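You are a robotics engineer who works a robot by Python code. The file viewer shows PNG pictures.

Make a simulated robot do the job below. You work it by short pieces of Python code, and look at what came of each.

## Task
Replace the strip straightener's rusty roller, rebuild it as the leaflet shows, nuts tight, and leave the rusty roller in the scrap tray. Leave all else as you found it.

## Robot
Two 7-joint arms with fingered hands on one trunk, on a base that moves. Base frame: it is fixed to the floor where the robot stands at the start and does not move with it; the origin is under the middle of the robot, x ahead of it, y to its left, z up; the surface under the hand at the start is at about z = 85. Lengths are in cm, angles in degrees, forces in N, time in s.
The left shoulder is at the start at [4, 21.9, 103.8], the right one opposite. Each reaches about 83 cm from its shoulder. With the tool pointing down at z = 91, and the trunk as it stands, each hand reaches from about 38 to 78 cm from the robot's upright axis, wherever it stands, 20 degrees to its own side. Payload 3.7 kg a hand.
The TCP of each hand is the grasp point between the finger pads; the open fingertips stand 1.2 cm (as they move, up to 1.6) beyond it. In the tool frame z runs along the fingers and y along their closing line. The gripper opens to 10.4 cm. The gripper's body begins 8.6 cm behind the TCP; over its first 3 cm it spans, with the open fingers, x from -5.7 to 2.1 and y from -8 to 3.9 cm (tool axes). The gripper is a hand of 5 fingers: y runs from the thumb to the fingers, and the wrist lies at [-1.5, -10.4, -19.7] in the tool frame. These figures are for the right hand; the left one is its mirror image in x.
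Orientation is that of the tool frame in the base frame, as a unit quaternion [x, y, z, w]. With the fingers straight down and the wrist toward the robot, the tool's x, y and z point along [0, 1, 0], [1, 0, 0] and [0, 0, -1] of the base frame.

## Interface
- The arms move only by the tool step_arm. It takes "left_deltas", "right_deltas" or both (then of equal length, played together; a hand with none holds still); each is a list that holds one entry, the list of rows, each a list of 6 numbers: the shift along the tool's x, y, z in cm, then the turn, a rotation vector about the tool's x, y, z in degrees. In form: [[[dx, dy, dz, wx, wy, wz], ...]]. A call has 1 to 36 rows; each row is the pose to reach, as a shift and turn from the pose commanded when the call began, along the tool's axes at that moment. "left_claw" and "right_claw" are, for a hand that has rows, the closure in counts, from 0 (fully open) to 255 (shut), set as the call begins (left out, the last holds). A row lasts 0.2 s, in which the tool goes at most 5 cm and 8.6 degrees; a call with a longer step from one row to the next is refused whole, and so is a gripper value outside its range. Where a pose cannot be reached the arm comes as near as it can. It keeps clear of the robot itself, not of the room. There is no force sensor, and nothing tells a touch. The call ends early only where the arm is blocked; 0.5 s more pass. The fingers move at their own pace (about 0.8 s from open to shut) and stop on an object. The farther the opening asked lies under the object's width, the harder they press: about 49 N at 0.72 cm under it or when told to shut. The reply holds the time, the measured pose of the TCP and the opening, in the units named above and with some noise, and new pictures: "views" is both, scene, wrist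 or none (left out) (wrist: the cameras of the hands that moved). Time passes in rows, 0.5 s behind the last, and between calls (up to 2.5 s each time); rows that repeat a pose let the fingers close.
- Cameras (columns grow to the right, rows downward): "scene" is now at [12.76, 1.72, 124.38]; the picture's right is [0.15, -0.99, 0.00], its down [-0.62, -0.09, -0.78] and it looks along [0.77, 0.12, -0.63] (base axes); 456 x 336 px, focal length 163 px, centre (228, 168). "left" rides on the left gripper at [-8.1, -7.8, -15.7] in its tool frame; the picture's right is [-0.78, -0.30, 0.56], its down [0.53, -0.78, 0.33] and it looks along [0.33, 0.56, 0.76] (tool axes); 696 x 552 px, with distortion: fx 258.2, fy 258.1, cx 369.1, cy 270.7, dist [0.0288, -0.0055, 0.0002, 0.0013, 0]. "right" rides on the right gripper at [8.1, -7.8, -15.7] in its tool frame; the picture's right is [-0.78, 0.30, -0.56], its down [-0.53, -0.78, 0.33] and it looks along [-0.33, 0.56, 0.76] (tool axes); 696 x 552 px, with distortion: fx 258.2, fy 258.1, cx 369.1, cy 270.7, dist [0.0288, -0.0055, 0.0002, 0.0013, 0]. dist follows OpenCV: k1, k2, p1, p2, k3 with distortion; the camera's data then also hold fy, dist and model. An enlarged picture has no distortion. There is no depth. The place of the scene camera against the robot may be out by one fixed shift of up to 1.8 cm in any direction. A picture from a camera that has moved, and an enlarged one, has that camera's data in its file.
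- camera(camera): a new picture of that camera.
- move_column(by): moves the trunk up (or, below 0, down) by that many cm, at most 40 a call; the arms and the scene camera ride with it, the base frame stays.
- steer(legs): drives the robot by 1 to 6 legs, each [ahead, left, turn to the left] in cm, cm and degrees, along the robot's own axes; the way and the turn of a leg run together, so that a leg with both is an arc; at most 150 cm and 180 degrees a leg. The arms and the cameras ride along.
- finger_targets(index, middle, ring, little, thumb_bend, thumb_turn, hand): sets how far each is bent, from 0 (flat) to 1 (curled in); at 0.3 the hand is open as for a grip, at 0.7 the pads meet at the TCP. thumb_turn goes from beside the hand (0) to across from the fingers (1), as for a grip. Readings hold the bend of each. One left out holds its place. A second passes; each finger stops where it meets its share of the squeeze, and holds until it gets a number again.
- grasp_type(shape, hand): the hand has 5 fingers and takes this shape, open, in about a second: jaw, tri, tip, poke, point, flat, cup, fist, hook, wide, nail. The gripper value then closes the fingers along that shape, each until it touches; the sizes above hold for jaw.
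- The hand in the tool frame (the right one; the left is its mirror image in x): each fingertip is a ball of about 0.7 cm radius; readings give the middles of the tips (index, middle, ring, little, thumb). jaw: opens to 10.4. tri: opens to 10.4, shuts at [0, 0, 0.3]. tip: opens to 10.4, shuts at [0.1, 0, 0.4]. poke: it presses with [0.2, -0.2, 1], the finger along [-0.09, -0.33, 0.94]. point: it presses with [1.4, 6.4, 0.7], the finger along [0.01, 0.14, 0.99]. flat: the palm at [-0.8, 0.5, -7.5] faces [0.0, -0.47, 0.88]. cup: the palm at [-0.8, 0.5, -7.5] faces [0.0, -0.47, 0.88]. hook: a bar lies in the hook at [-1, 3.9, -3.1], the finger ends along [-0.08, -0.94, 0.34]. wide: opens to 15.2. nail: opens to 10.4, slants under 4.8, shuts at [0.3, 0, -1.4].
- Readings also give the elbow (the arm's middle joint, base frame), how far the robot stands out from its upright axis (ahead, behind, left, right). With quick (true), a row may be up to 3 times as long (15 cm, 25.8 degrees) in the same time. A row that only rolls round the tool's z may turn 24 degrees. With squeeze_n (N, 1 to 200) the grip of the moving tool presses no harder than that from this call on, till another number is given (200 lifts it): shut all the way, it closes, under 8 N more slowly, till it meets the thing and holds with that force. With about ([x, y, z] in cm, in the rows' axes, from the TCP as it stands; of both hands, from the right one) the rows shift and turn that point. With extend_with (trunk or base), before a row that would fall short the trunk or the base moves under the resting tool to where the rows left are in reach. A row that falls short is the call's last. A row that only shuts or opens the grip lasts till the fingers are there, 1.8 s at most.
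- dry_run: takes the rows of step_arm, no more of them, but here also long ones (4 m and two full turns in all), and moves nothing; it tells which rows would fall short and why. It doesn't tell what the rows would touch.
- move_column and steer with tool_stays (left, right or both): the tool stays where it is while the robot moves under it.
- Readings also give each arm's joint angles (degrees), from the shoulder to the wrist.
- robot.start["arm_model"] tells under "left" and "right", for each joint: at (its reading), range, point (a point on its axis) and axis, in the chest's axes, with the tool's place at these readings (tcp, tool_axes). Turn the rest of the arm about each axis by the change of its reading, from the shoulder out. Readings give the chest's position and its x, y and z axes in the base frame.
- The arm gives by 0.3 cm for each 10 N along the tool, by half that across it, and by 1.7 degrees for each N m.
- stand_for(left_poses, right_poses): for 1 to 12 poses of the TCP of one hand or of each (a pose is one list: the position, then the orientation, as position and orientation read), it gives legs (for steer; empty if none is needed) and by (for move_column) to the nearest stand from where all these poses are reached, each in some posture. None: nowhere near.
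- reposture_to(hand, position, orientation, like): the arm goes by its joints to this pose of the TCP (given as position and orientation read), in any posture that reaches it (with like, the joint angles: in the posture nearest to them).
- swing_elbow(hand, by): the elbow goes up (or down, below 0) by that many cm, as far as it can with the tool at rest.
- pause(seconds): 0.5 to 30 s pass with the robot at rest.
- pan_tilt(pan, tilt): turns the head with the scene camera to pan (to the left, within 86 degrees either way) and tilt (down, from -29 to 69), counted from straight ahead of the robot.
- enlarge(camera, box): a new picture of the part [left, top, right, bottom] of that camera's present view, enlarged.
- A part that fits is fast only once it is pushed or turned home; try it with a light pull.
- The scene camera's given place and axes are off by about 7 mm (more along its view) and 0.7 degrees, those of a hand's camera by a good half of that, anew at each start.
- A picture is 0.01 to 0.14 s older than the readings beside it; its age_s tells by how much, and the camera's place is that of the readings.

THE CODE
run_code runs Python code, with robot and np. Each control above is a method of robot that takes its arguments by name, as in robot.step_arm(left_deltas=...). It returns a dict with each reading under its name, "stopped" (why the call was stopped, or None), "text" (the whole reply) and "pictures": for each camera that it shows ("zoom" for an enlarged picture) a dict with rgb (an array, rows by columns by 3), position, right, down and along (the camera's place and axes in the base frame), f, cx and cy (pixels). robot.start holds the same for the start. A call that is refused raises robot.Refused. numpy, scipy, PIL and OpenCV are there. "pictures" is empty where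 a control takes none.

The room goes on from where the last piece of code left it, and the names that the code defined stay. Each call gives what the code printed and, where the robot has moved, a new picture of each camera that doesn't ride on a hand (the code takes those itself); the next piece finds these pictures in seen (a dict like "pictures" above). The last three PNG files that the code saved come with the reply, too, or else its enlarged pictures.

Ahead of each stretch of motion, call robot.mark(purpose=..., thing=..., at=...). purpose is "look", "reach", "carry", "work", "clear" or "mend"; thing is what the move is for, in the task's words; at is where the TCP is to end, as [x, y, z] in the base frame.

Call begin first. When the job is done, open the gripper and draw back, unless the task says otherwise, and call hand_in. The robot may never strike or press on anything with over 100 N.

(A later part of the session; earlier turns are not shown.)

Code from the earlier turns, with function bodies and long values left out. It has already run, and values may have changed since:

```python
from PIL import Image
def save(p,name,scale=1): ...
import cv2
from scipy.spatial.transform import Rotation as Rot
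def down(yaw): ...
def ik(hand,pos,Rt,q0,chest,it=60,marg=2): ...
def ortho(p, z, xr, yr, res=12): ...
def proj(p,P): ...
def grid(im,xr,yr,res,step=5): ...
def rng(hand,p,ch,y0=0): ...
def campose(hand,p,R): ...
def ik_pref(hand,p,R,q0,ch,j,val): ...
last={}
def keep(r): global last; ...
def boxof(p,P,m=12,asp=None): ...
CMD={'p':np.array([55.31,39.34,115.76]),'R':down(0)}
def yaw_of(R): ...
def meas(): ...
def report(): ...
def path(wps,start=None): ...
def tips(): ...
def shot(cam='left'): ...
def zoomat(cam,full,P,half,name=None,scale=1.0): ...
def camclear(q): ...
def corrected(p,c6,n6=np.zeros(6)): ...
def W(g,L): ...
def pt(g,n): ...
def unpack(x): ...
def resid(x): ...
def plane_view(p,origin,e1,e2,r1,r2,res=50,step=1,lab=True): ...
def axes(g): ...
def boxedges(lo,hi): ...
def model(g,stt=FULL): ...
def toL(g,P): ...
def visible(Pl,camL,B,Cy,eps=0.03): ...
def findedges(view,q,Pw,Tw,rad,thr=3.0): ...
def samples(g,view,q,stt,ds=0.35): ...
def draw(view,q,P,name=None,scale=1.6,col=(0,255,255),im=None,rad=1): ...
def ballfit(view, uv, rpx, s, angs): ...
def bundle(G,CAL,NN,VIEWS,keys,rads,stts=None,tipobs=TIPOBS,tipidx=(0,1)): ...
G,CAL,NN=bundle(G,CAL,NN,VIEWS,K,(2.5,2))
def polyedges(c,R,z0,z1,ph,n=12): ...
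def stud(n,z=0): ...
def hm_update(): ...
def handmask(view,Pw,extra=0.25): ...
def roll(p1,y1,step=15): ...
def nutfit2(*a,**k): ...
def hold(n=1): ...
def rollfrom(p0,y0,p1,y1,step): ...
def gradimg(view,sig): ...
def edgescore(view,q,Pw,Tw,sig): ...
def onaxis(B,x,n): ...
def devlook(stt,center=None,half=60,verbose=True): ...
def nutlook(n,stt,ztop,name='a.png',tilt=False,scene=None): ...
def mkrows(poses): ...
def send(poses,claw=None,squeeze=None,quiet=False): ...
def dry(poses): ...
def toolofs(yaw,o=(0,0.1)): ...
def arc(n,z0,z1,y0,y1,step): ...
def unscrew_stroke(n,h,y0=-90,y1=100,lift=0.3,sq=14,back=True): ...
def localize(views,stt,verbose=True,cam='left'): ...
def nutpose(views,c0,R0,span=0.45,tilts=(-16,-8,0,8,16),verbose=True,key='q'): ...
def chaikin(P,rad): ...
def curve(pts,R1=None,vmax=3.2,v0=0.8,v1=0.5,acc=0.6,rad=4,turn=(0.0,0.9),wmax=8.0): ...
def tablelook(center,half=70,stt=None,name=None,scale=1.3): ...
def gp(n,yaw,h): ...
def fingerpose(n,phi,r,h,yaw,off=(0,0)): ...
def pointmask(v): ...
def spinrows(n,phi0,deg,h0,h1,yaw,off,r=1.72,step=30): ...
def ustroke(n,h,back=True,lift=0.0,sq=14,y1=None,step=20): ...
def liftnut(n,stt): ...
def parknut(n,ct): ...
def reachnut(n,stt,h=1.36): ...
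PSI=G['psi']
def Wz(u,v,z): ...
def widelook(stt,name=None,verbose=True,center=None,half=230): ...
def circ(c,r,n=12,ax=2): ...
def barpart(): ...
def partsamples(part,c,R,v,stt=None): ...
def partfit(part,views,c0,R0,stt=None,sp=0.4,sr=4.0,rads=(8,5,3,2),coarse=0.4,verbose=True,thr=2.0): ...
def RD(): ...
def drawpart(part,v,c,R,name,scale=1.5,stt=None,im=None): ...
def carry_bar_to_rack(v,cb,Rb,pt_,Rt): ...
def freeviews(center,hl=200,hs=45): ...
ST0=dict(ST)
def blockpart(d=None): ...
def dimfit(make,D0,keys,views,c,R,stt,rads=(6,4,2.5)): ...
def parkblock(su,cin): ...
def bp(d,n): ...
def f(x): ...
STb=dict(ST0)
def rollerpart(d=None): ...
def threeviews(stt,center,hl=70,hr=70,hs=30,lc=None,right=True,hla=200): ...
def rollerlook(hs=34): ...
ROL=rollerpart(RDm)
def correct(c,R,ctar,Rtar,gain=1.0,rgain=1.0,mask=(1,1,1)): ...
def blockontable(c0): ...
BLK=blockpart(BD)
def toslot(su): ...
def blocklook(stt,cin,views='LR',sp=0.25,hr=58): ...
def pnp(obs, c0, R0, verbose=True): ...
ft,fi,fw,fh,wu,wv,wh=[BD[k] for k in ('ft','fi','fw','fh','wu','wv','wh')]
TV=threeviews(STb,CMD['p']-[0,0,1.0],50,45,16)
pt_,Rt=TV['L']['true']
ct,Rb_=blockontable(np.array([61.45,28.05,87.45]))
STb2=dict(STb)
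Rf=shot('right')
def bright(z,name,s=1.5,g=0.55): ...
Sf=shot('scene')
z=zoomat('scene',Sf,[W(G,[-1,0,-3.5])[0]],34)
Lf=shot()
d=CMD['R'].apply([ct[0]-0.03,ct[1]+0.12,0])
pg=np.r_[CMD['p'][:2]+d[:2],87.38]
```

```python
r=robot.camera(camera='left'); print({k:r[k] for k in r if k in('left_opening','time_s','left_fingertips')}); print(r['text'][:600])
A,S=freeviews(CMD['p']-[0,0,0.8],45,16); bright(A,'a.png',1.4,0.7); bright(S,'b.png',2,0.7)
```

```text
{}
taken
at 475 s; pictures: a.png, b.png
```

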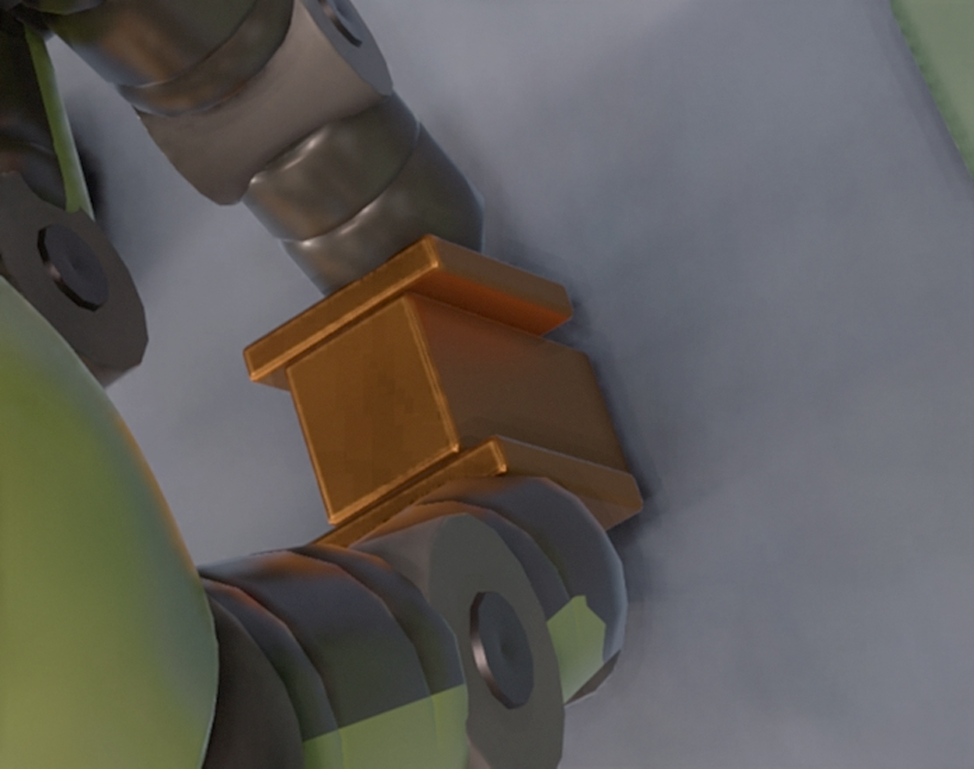

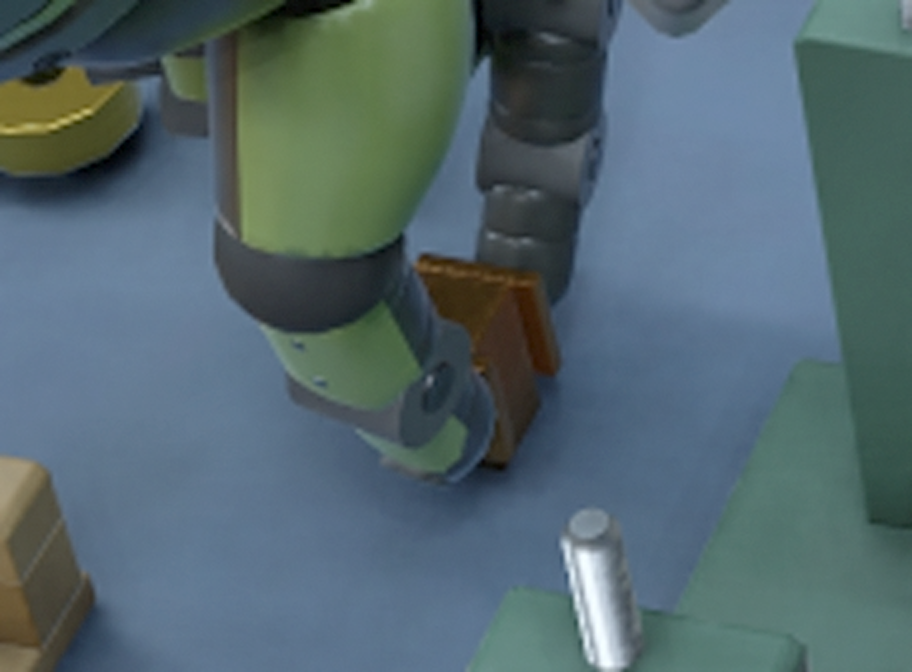

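```python
toslot(-1)
TV=threeviews(STb2,CMD['p']-[0,0,1.6],50,45,16)
pt_,Rt=TV['L']['true']; cg=pt_+Rt.apply([-0.05,-0.15,0.0])
for k,nm,s in (('L','a.png',1.5),('R','b.png',1.5),('S','c.png',2.2)):
    if k in TV:
        v=TV[k]; draw(v,v['q'],samples(G,v,v['q'],STb2)[2],nm,s)
```

```text
t=478.9 cmd [49.81 11.22 97.84] yaw -4.0 | meas-cmd [-0.24  0.    0.04] [ 0.08 -0.08 -0.14] | open 1.7 | q [121, 31, -114, 129, 68, -70, 98] chest z 113.47
[[-0.1, 1.35, 0.31], [-0.06, -1.58, 0.26]]
true TCP [49.69 11.32 97.91] true-cmd [-0.12  0.1   0.07] [-0.04 -0.03 -0.01] inliers 253 of 385
quality {'LA': (253, 385), 'SA': (418, 537), 'RA': (228, 340)}
at 479 s; pictures: scene, a.png, b.png, c.png
```

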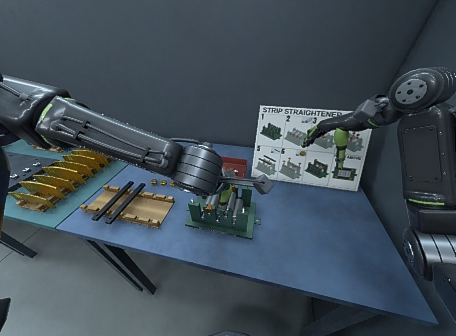

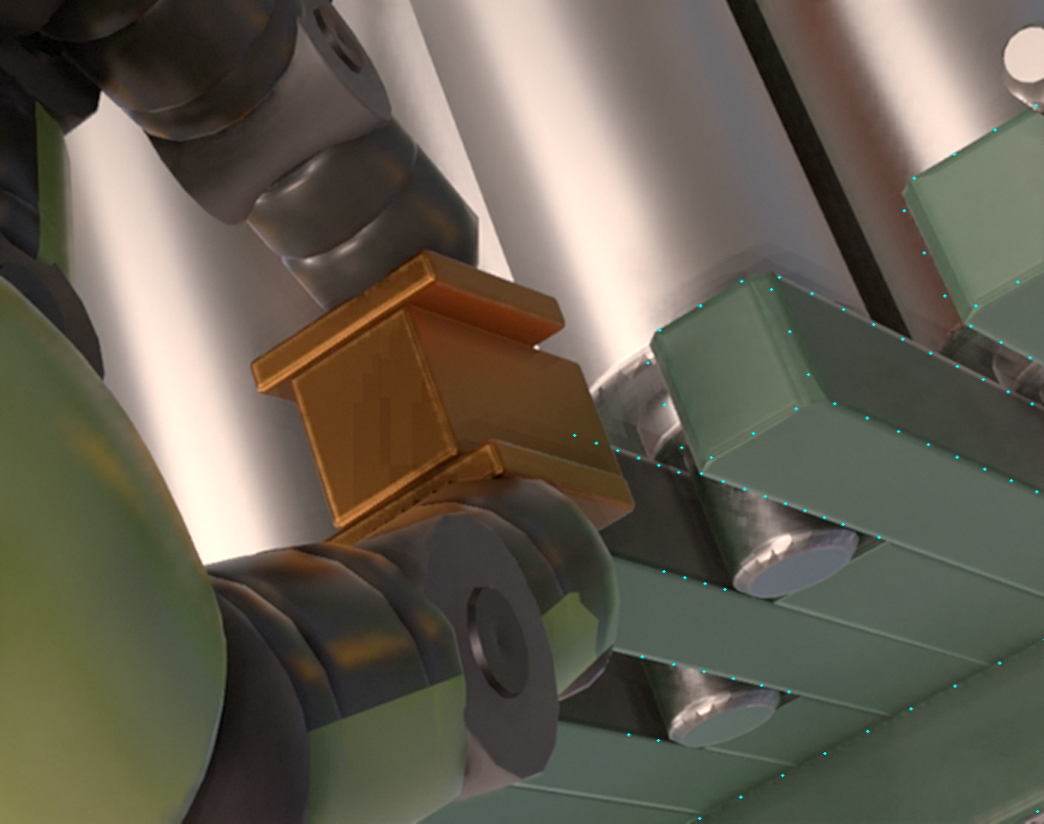

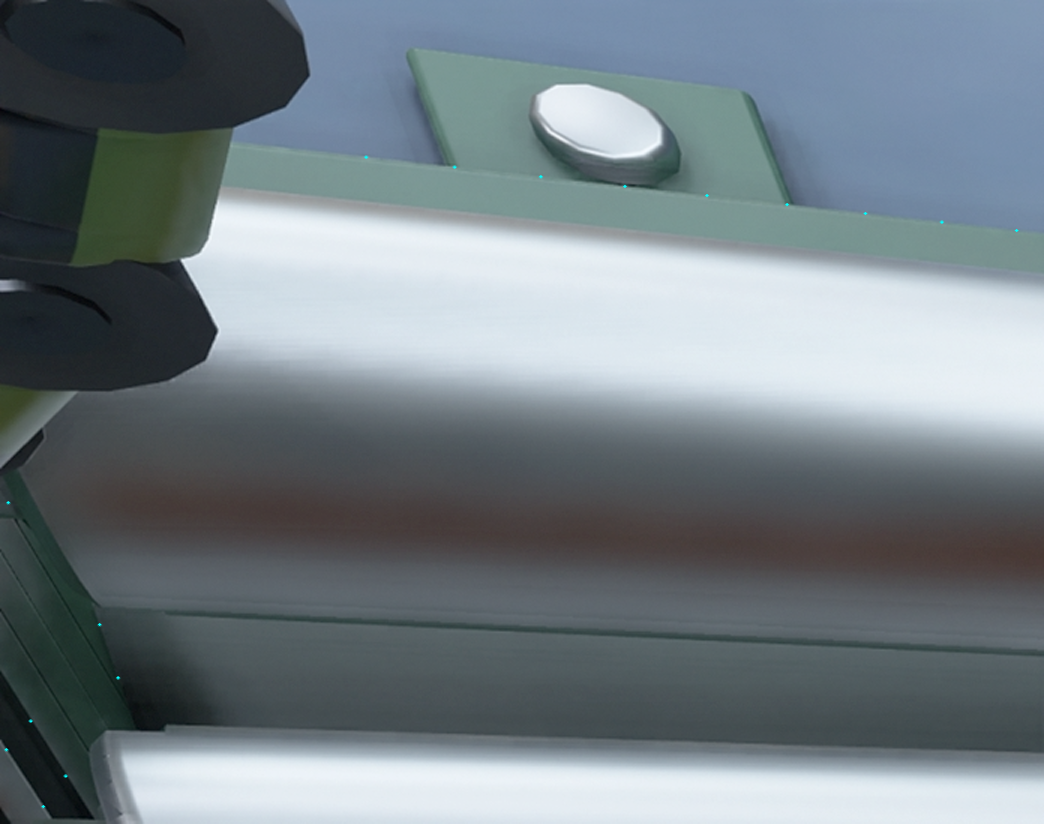

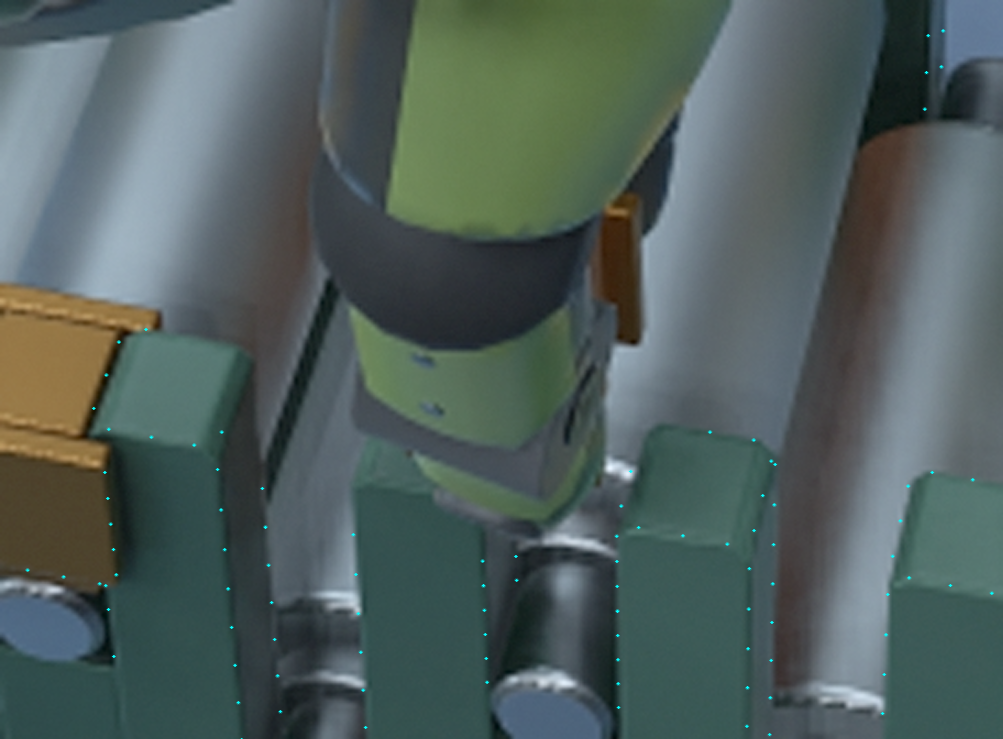

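```python
Lv,Sv=TV['L'],TV['S']
obs=[(Lv,1.5,m,p) for m,p in [((ft,-fw,0),(427,250)),((fi,-fw,0),(436,280)),((ft,fw,0),(250,361)),((fi,fw,0),(258,391)),((ft,-fw,-fh),(556,298)),((fi,-fw,-fh),(565,326)),((-fi,-fw,0),(492,440)),((-ft,-fw,0),(503,475)),((-fi,-fw,-fh),(625,479)),((-ft,-fw,-fh),(635,510)),((wu,-wv,-wh),(580,365))]]
obs+=[(Sv,2.2,(ft,-fw,0),(641,196)),(Sv,2.2,(fi,-fw,-fh),(641,345))]
c1,R1=pnp(obs,cg,RD())
print('foot',toL(G,c1+R1.apply([0,0,-wh]))[0],'cheeks',toL(G,c1+R1.apply([0,0,-fh]))[0], 'in tool',Rt.inv().apply(c1-pt_))
c1b,R1b=pnp(obs[:-2],cg,RD())
drawpart(BLK,Lv,c1,R1,'a.png',1.5,STb2); 
Rf=shot('right'); print(proj(Rf,c1)); save(Rf,'b.png',1.4)
```

```text
pnp device [-5.097 -2.146  2.008] rot [-1.42 -0.71 -0.98] res [1.  1.6 2.5 2.2 0.9 1.8 1.9 0.7 0.8 0.5 0.4 1.6 2.1]
foot [-5.068 -2.207 -0.444] cheeks [-5.075 -2.192  0.183] in tool [ 0.202 -0.167 -0.085]
pnp device [-5.002 -2.048  1.81 ] rot [-1.59 -0.63 -0.99] res [0.3 0.7 1.  0.3 0.6 1.2 1.5 1.  1.1 1.  0.2]
[[-48.802  93.196]]
at 479 s; pictures: a.png, b.png
```

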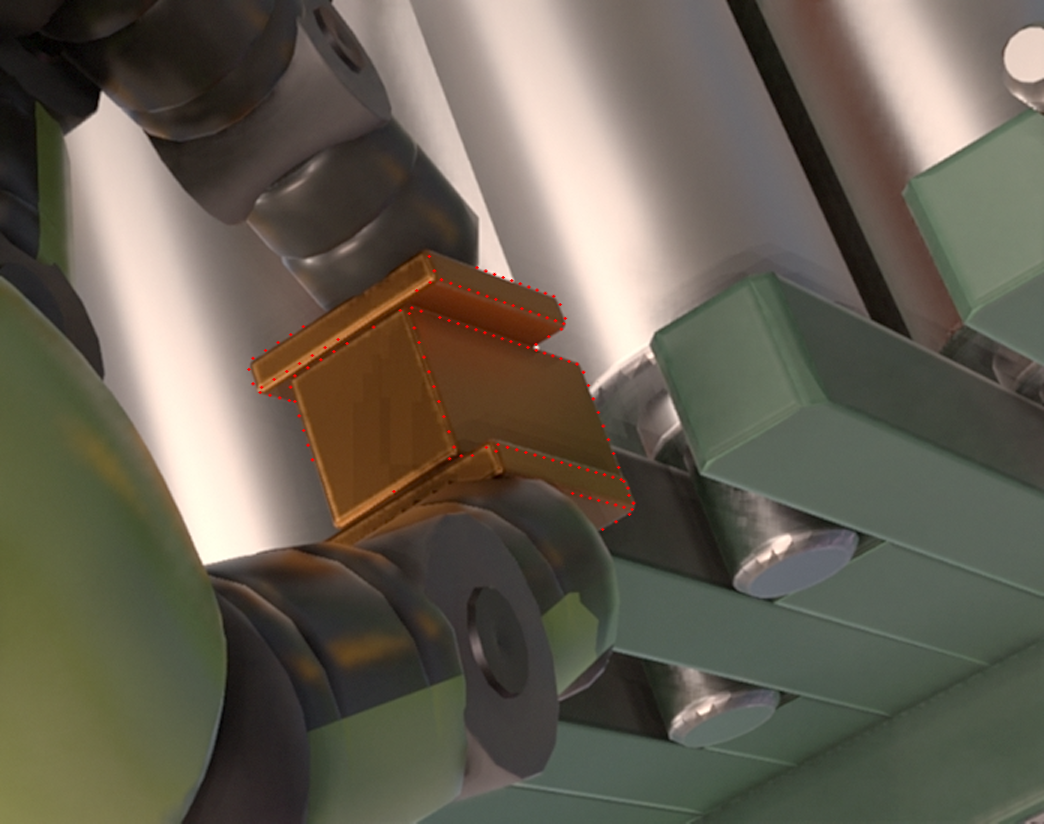

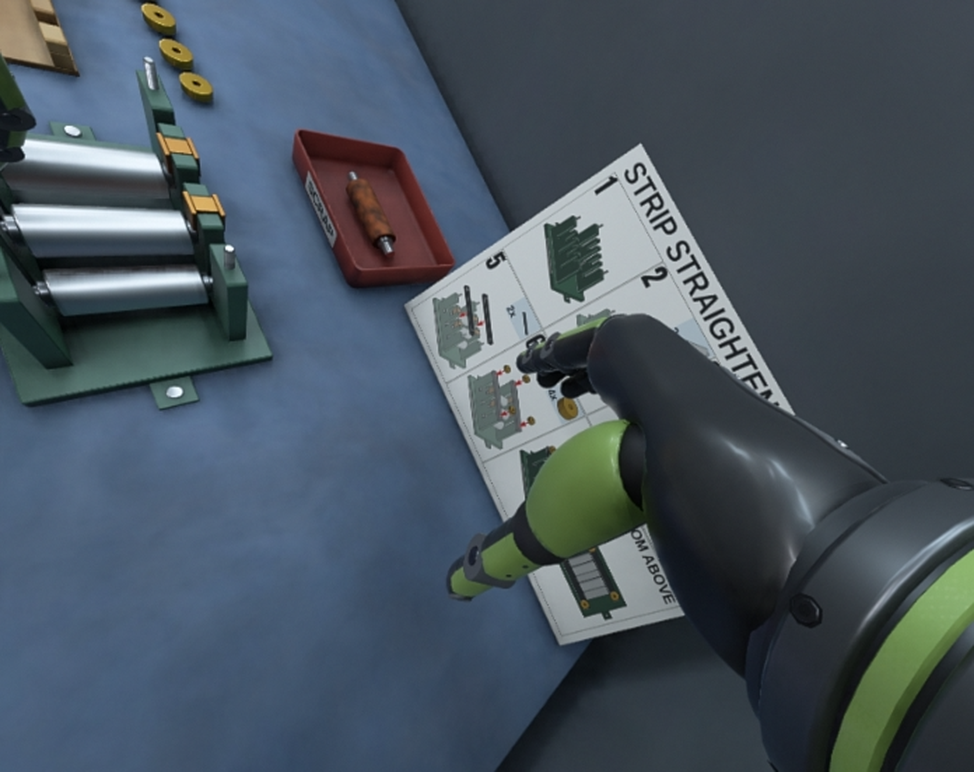

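```python
HANDP=TV['L']['true'][0]
cm=0.67*c1+0.33*c1b
tar=W(G,[-G['a'],-2.5,1.75])[0]
p1,Rn=correct(cm,R1,tar,RD(),rgain=0.9)
p2=p1-[0,0,0.62]
robot.mark(purpose='carry',thing='near block',at=[float(v) for v in p1-[0,0,2.8]])
send([(p1+[0,0,0.05],Rn),(p1-[0,0,0.1],Rn),(p2,Rn),(p2,Rn)]); print(tips()[[0,4]])
pt_,Rt=TV['L']['true']; cin=Rt.inv().apply(cm-pt_); Rin=Rt.inv()*R1
TV=threeviews(STb2,CMD['p']-[0,0,1.6],50,45,16,right=False)
pt_,Rt=TV['L']['true']; cg,Rg=pt_+Rt.apply(cin),Rt*Rin
print('predicted',toL(G,cg),(RD().inv()*Rg).as_rotvec(degrees=True))
for k,nm,s in (('L','a.png',1.5),('S','b.png',2.2)):
    v=TV[k]; drawpart(BLK,v,cg,Rg,nm,s,STb2,im=draw(v,v['q'],samples(G,v,v['q'],STb2)[2],None,s))
```

```text
t=479.8 cmd [49.96 10.82 97.02] yaw -3.1 | meas-cmd [-0.05 -0.05  0.1 ] [-0.24  0.14  0.04] | open 1.7 | q [120, 29, -114, 127, 68, -71, 99] chest z 113.47
[[-0.1   1.35  0.31]
 [-0.07 -1.58  0.16]]
true TCP [50.   10.78 97.17] true-cmd [ 0.04 -0.04  0.14] [-0.31  0.16  0.2 ] inliers 252 of 349
quality {'LA': (252, 349), 'SA': (405, 531)}
predicted [[-4.726 -2.634  1.201]] [-0.426  0.095  0.109]
at 480 s; pictures: scene, a.png, b.png
```

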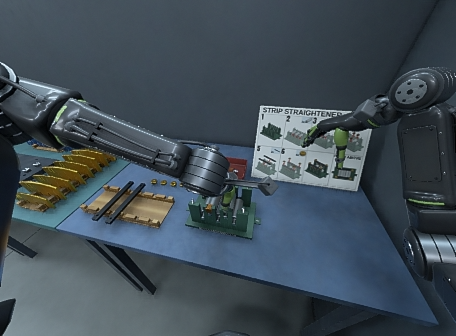

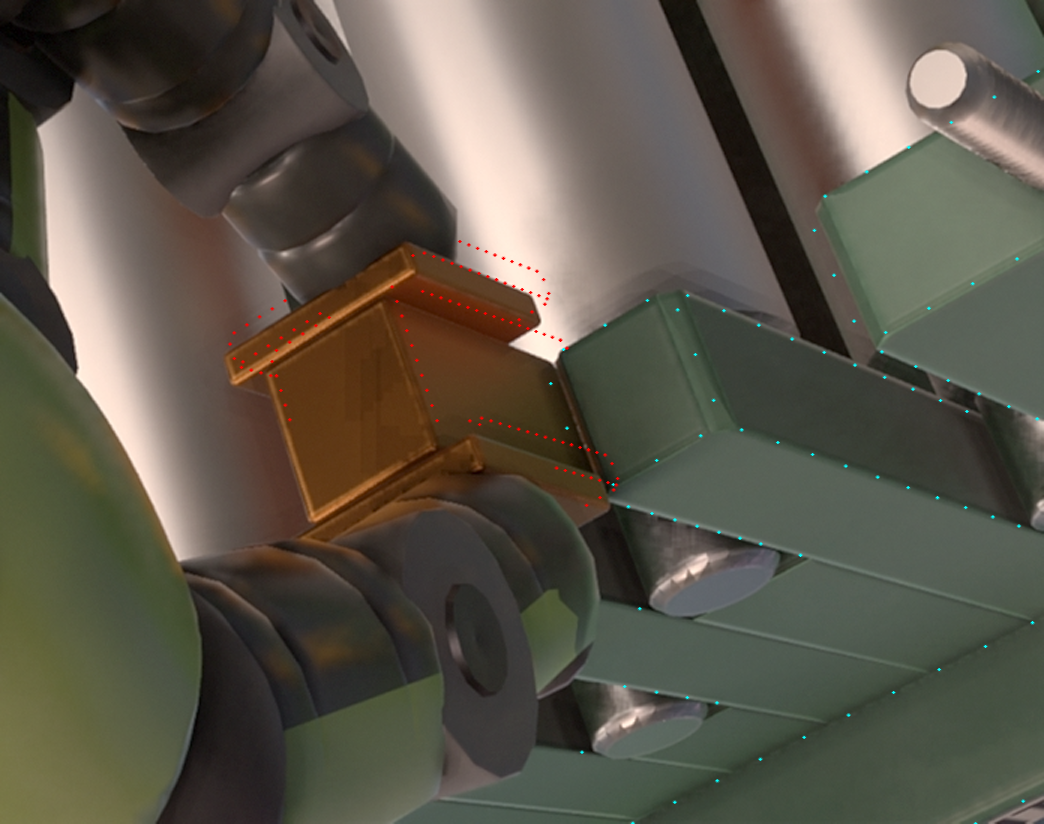

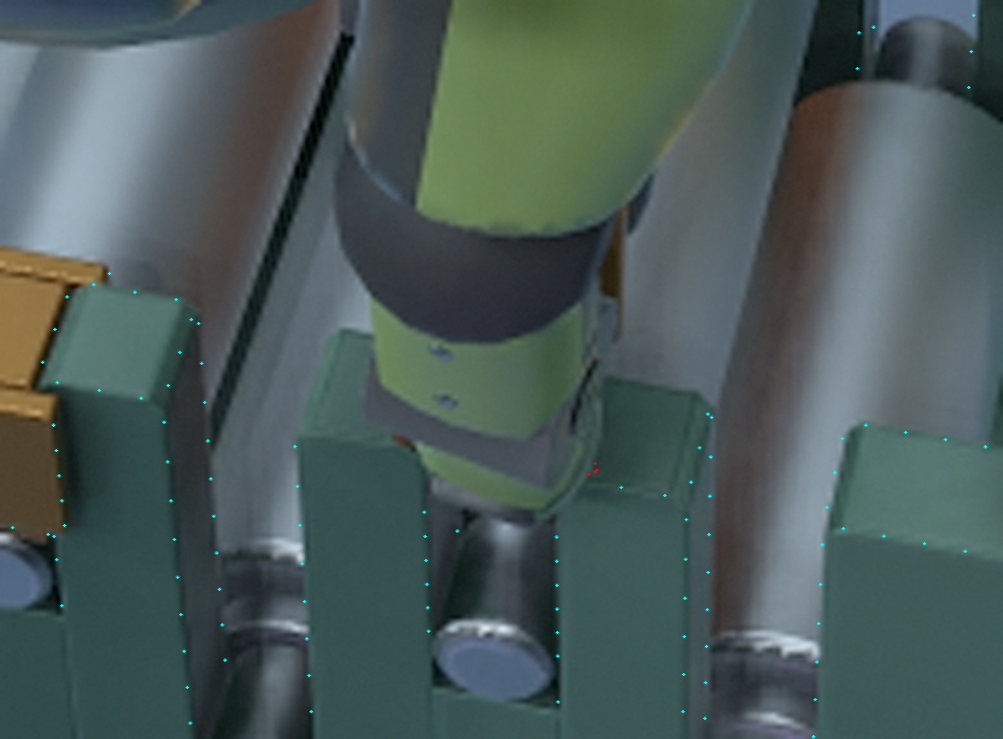

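```python
def camR(q): return Rot.from_matrix(np.array([q['right'],q['down'],q['along']]).T)
def carry(vold,vnew,c,R):
    """pose of a held part, carried rigidly with the left camera from one view to another"""
    qo,qn=vold['q'],vnew['q']; dR=camR(qn)*camR(qo).inv(); return qn['position']+dR.apply(c-qo['position']),dR*R
Lold=Lv; Lv=TV['L']
print('same axes for zooms?',np.round(camR(Lold['q']).inv().apply(CMD['R'].apply([0,0,1])),3),np.round(camR(Lv['q']).inv().apply(CMD['R'].apply([0,0,1])),3))
obs=[(Lv,1.5,m,p) for m,p in [((ft,-fw,0),(405,242)),((fi,-fw,0),(414,272)),((ft,fw,0),(225,355)),((fi,fw,0),(233,385)),((ft,-fw,-fh),(533,294)),((fi,-fw,-fh),(541,322)),((-fi,-fw,0),(468,436)),((-ft,-fw,0),(479,470)),((-fi,-fw,-fh),(600,476)),((-ft,-fw,-fh),(610,507)),((wu,-wv,-wh),(556,361))]]
c3,R3=pnp(obs,cg,RD())
o=Lv['q']['position']; dist=np.linalg.norm(cm-Lold['q']['position']); c3=o+(c3-o)*dist/np.linalg.norm(c3-o)
print('with the same range',toL(G,c3)[0],'cheeks',toL(G,c3+R3.apply([0,0,-fh]))[0],'foot',toL(G,c3+R3.apply([0,0,-wh]))[0])
drawpart(BLK,Lv,c3,R3,'a.png',1.5,STb2)
z=zoomat('left',shot(),[W(G,[-4.9,-3.2,-1])[0]],22); bright(z,'b.png',1.4,0.7)
```

```text
same axes for zooms? [0.542 0.35  0.764] [0.551 0.331 0.766]
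pnp device [-4.717 -2.397  0.952] rot [-0.07  0.39 -0.15] res [1.3 0.5 0.7 0.9 0.3 1.6 0.8 1.1 0.6 0.8 0.6]
with the same range [-4.831 -2.534  1.19 ] cheeks [-4.844 -2.536 -0.636] foot [-4.848 -2.537 -1.262]
at 480 s; pictures: a.png, b.png
```

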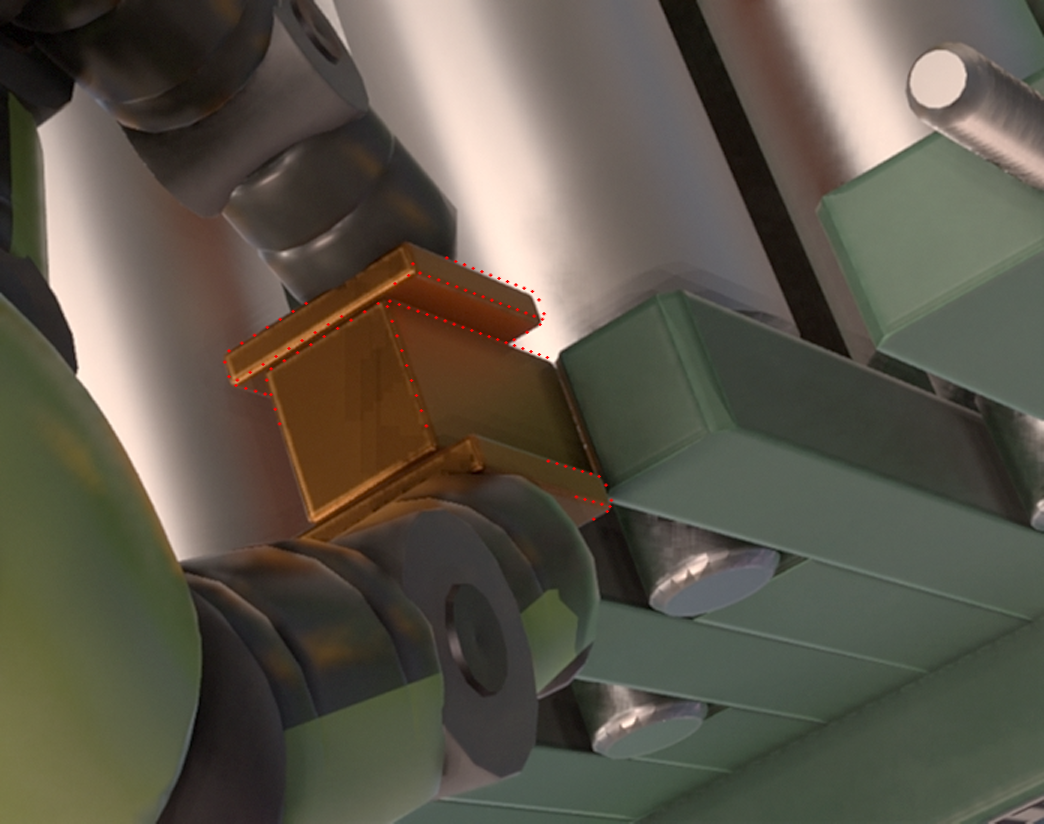

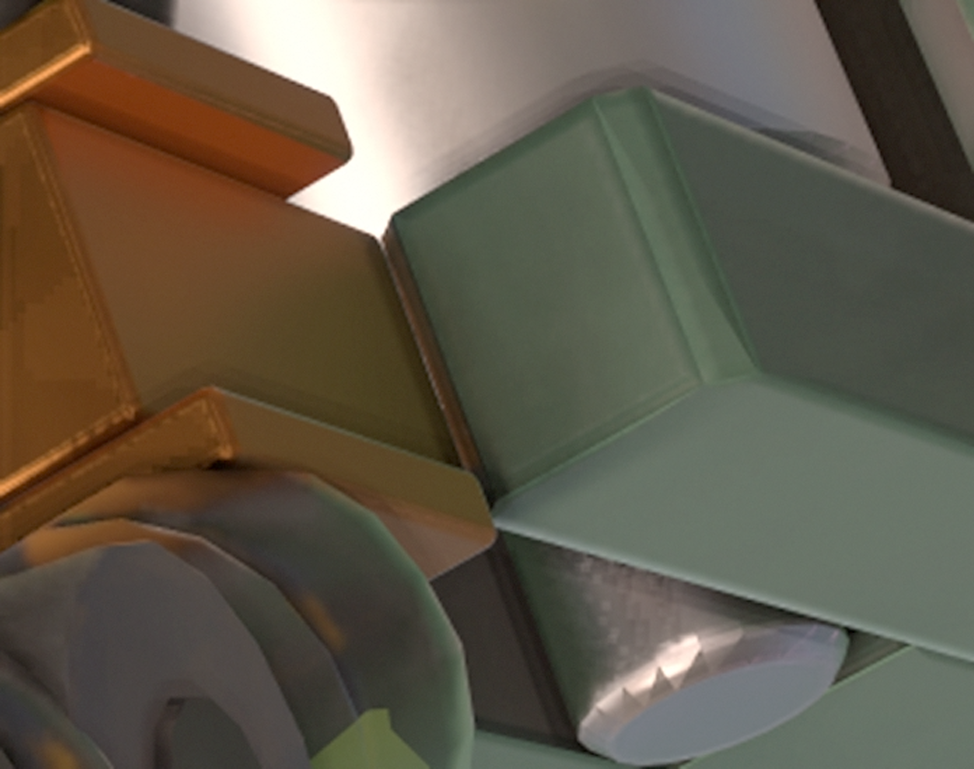

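```python
U,V,Z=axes(G); p1=CMD['p']-0.05*U+0.03*V; Rn=CMD['R']
robot.mark(purpose='carry',thing='near block',at=[float(v) for v in p1-[0,0,2.2]])
send([(p1-[0,0,d],Rn) for d in (0.1,0.25,0.45,0.7,1.05,1.45,1.8,2.05,2.2)]); print(tips()[[0,4]])
TV=threeviews(STb2,CMD['p']-[0,0,1.0],50,45,16,right=False)
for k,nm,s in (('L','a.png',1.5),('S','b.png',2.2)):
    v=TV[k]; draw(v,v['q'],samples(G,v,v['q'],STb2)[2],nm,s)
```

```text
t=482.0 cmd [49.91 10.86 94.82] yaw -3.1 | meas-cmd [-0.1  -0.25  0.06] [-0.24  0.14  0.04] | open 1.71 | q [117, 28, -116, 128, 64, -71, 102] chest z 113.47
[[-0.1   1.35  0.31]
 [-0.08 -1.56  0.36]]
true TCP [49.75 10.65 94.87] true-cmd [-0.16 -0.2   0.05] [-0.29  0.25  0.26] inliers 224 of 341
quality {'LA': (224, 341), 'SA': (276, 343)}
at 482 s; pictures: scene, a.png, b.png
```

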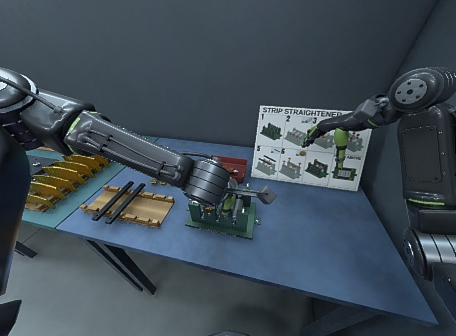

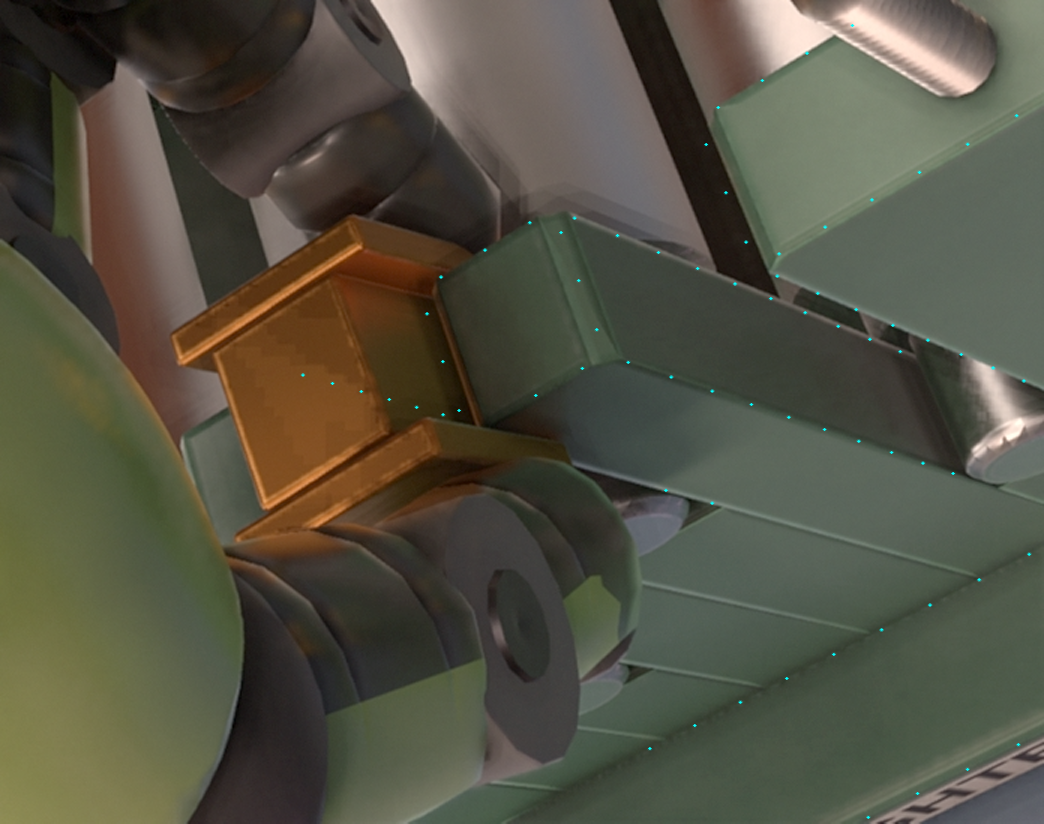

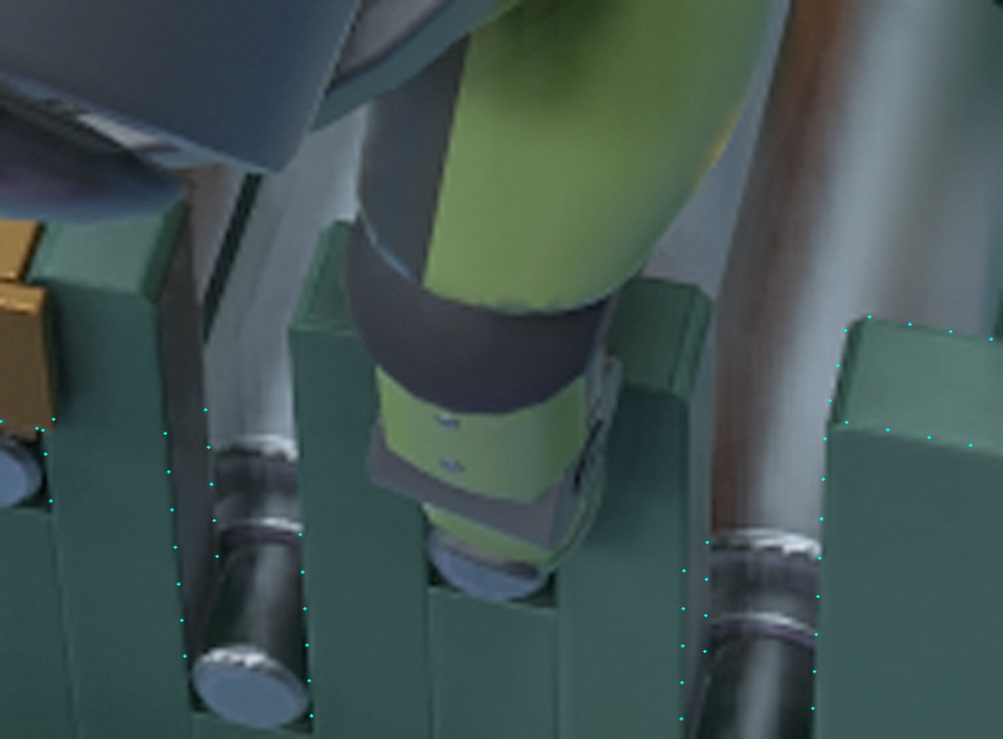

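```python
Lv=TV['L']; pt_,Rt=Lv['true']
obs=[(Lv,1.5,m,p) for m,p in [((ft,-fw,0),(353,214)),((fi,-fw,0),(362,247)),((ft,fw,0),(171,334)),((fi,fw,0),(180,364)),((-fi,-fw,0),(426,418)),((-ft,-fw,0),(438,456)),((-fi,fw,0),(236,536)),((-fi,-fw,-fh),(563,443))]]
c3,R3=pnp(obs,W(G,[-4.9,-2.5,0])[0],RD())
o=Lv['q']['position']; Lo,Lc=toL(G,o)[0],toL(G,c3)[0]; k=(-4.9-Lo[0])/(Lc[0]-Lo[0]); c4=o+(c3-o)*k
print('with u=-4.9',toL(G,c4)[0],'foot',toL(G,c4+R3.apply([0,0,-wh]))[0],'TCP',toL(G,pt_))
drawpart(BLK,Lv,c3,R3,'a.png',1.5,STb2)
```

```text
pnp device [-4.859 -2.337 -0.255] rot [-1.05 -3.74  0.06] res [1.7 1.  0.4 0.2 1.2 2.  1.4 1.2]
with u=-4.9 [-4.9   -2.388 -0.174] foot [-4.74  -2.433 -2.62 ] TCP [[-4.827 -3.011 -1.118]]
at 482 s; pictures: a.png
```

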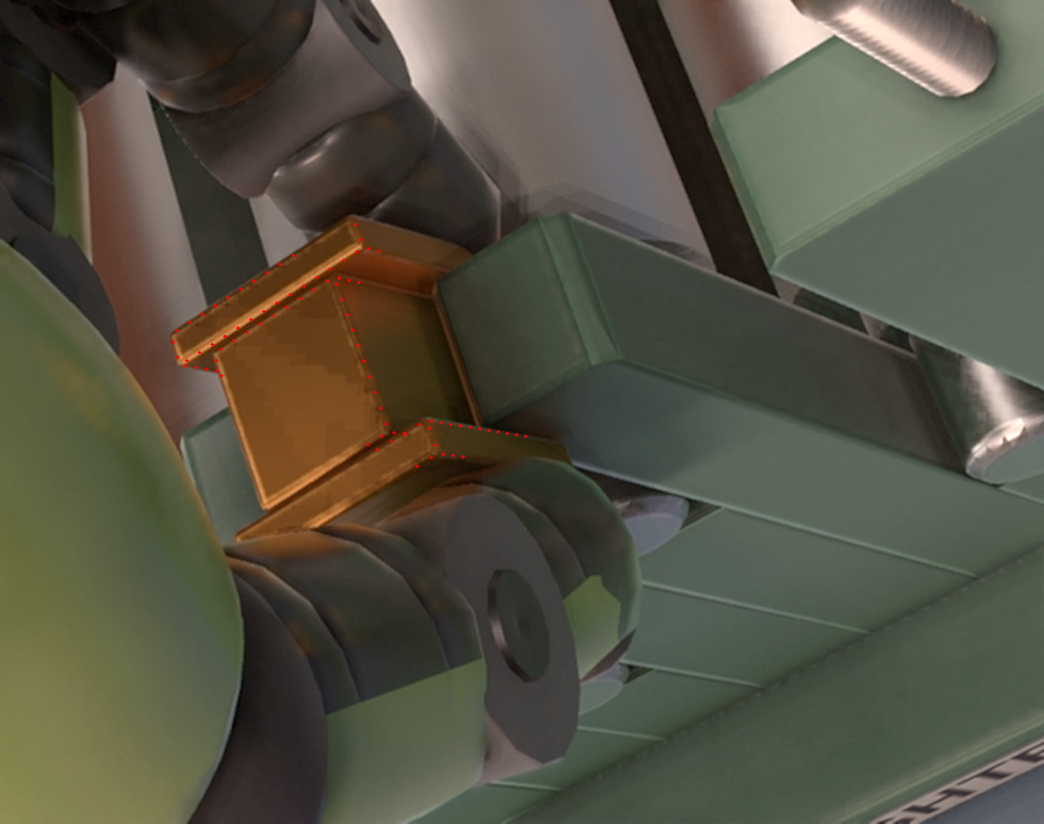

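```python
robot.mark(purpose='clear',thing='near block',at=[float(v) for v in CMD['p']+[0,0,2.6]])
send(hold(1),claw=175)
TV=threeviews(STb2,CMD['p']-[0,0,1.0],50,45,16,right=False)
for k,nm,s in (('L','a.png',1.5),):
    v=TV[k]; drawpart(BLK,v,W(G,[-4.9,-2.5,-1.08])[0],RD(),nm,s,STb2)
print(tips()[[0,4]])
```

```text
t=483.9 cmd [49.91 10.86 94.82] yaw -3.1 | meas-cmd [-0.07 -0.18 -0.03] [-0.24  0.14  0.04] | open 3.49 | q [117, 28, -116, 128, 64, -71, 102] chest z 113.47
true TCP [49.87 10.62 94.87] true-cmd [-0.04 -0.23  0.05] [-0.36  0.17  0.14] inliers 238 of 349
quality {'LA': (238, 349), 'SA': (275, 340)}
[[-0.13  2.35  0.43]
 [-0.02 -2.41  0.28]]
at 484 s; pictures: scene, a.png
```

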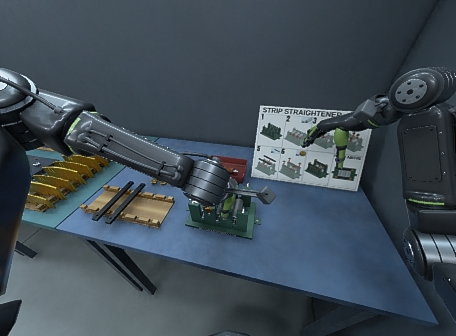

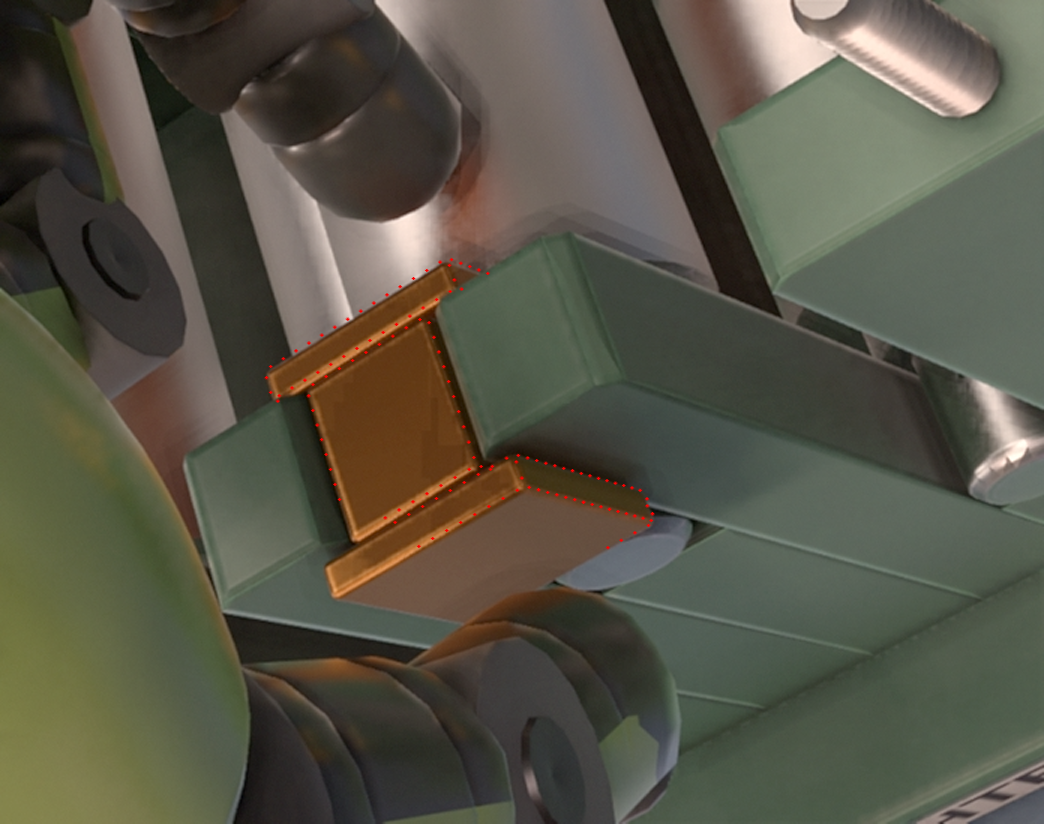

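```python
ofs=np.array([0.1,0.12,-0.05])
P=lambda u,v,z: W(G,[u,v,z])[0]+ofs
robot.mark(purpose='mend',thing='far block',at=[float(v) for v in P(6.05,-2.5,-1.27)])
rows=curve([CMD['p']+[0,0,3.0],P(5.35,-2.5,1.8),P(5.35,-2.5,-1.27)],down(PSI),rad=[1.5,1.5],vmax=2.2,v0=0.6,v1=0.35,acc=0.5)
rows+=[(P(u,-2.5,-1.27),down(PSI)) for u in (5.55,5.75,5.92,6.05)]
print(dry(rows)); send(rows); print(tips()[[0,4]])
ST0=dict(ST0); CUR=ST0
TV=threeviews(STb,W(G,[4.6,-2.5,-1.5])[0],50,40,16)
for k,nm,s in (('L','a.png',1.3),('R','b.png',1.5)):
    v=TV[k]; drawpart(BLK,v,W(G,[4.99,-2.5,-1.08])[0],RD(),nm,s,None)
```

```text
every row is in reach
t=486.9 cmd [60.73 10.52 94.67] yaw -4.0 | meas-cmd [-0.36 -0.09 -0.15] [-0.08  0.08 -0.21] | open 3.51 | q [112, 26, -116, 106, 66, -61, 85] chest z 113.63
[[-0.13  2.35  0.43]
 [ 0.03 -2.49  0.28]]
true TCP [60.28 10.53 94.6 ] true-cmd [-0.46  0.01 -0.08] [-0.26  0.24 -0.02] inliers 242 of 446
quality {'LA': (242, 446), 'SA': (497, 687), 'RA': (201, 288)}
at 487 s; pictures: scene, a.png, b.png
```

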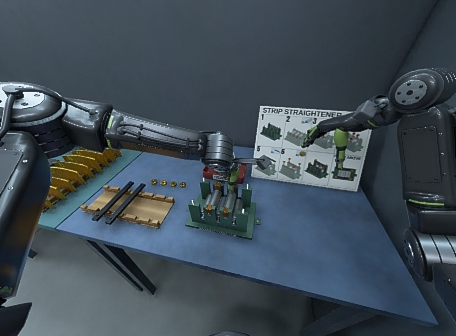

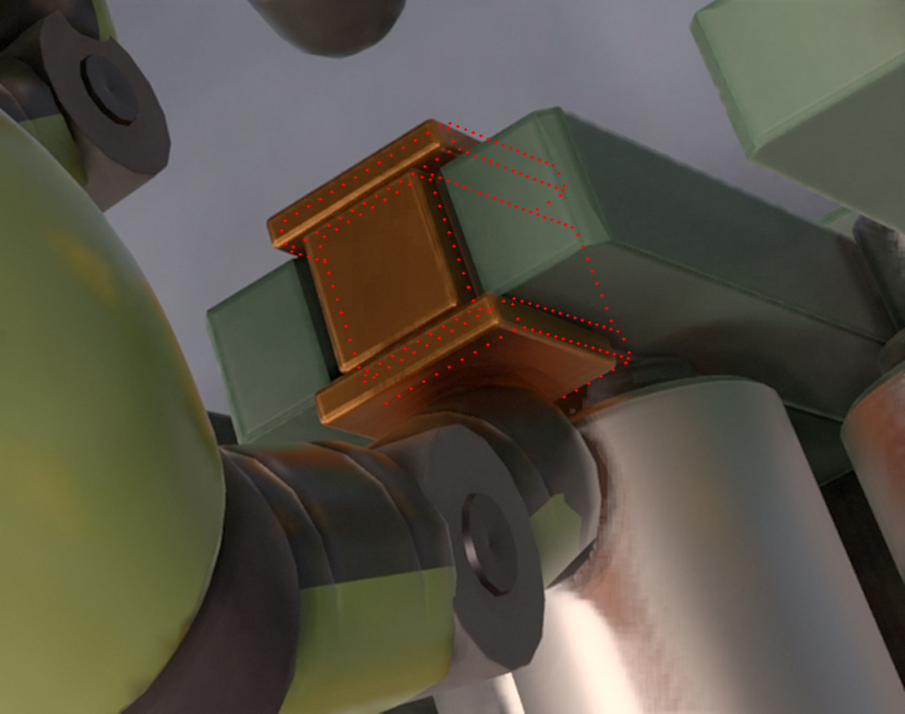

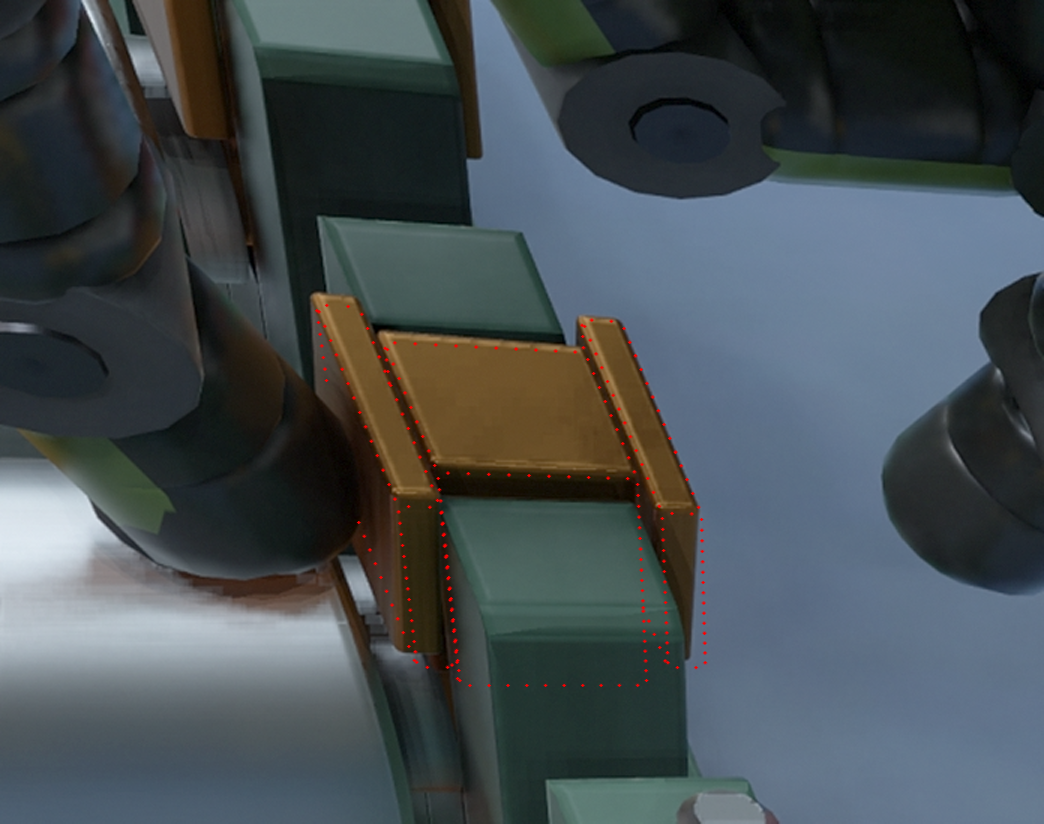

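```python
p=CMD['p'].copy()
robot.mark(purpose='mend',thing='far block',at=[float(v) for v in p+0.4*U])
send([(p+d*U,CMD['R']) for d in (0.15,0.3,0.4)]); print(tips()[[0,4]])
TV=threeviews(STb,W(G,[4.6,-2.5,-1.5])[0],50,40,16)
for k,nm,s in (('L','a.png',1.3),('R','b.png',1.5)):
    v=TV[k]; drawpart(BLK,v,W(G,[4.99,-2.5,-1.08])[0],RD(),nm,s,None)
```

```text
t=487.9 cmd [61.13 10.5  94.67] yaw -4.0 | meas-cmd [-0.38 -0.1  -0.02] [-0.08  0.08 -0.21] | open 3.4 | q [112, 26, -116, 104, 67, -60, 84] chest z 113.63
[[-0.13  2.35  0.43]
 [ 0.12 -2.78  0.42]]
true TCP [60.89 10.53 94.68] true-cmd [-0.24  0.03  0.01] [-0.2   0.09 -0.12] inliers 238 of 427
quality {'LA': (238, 427), 'SA': (517, 693), 'RA': (168, 272)}
at 488 s; pictures: scene, a.png, b.png
```

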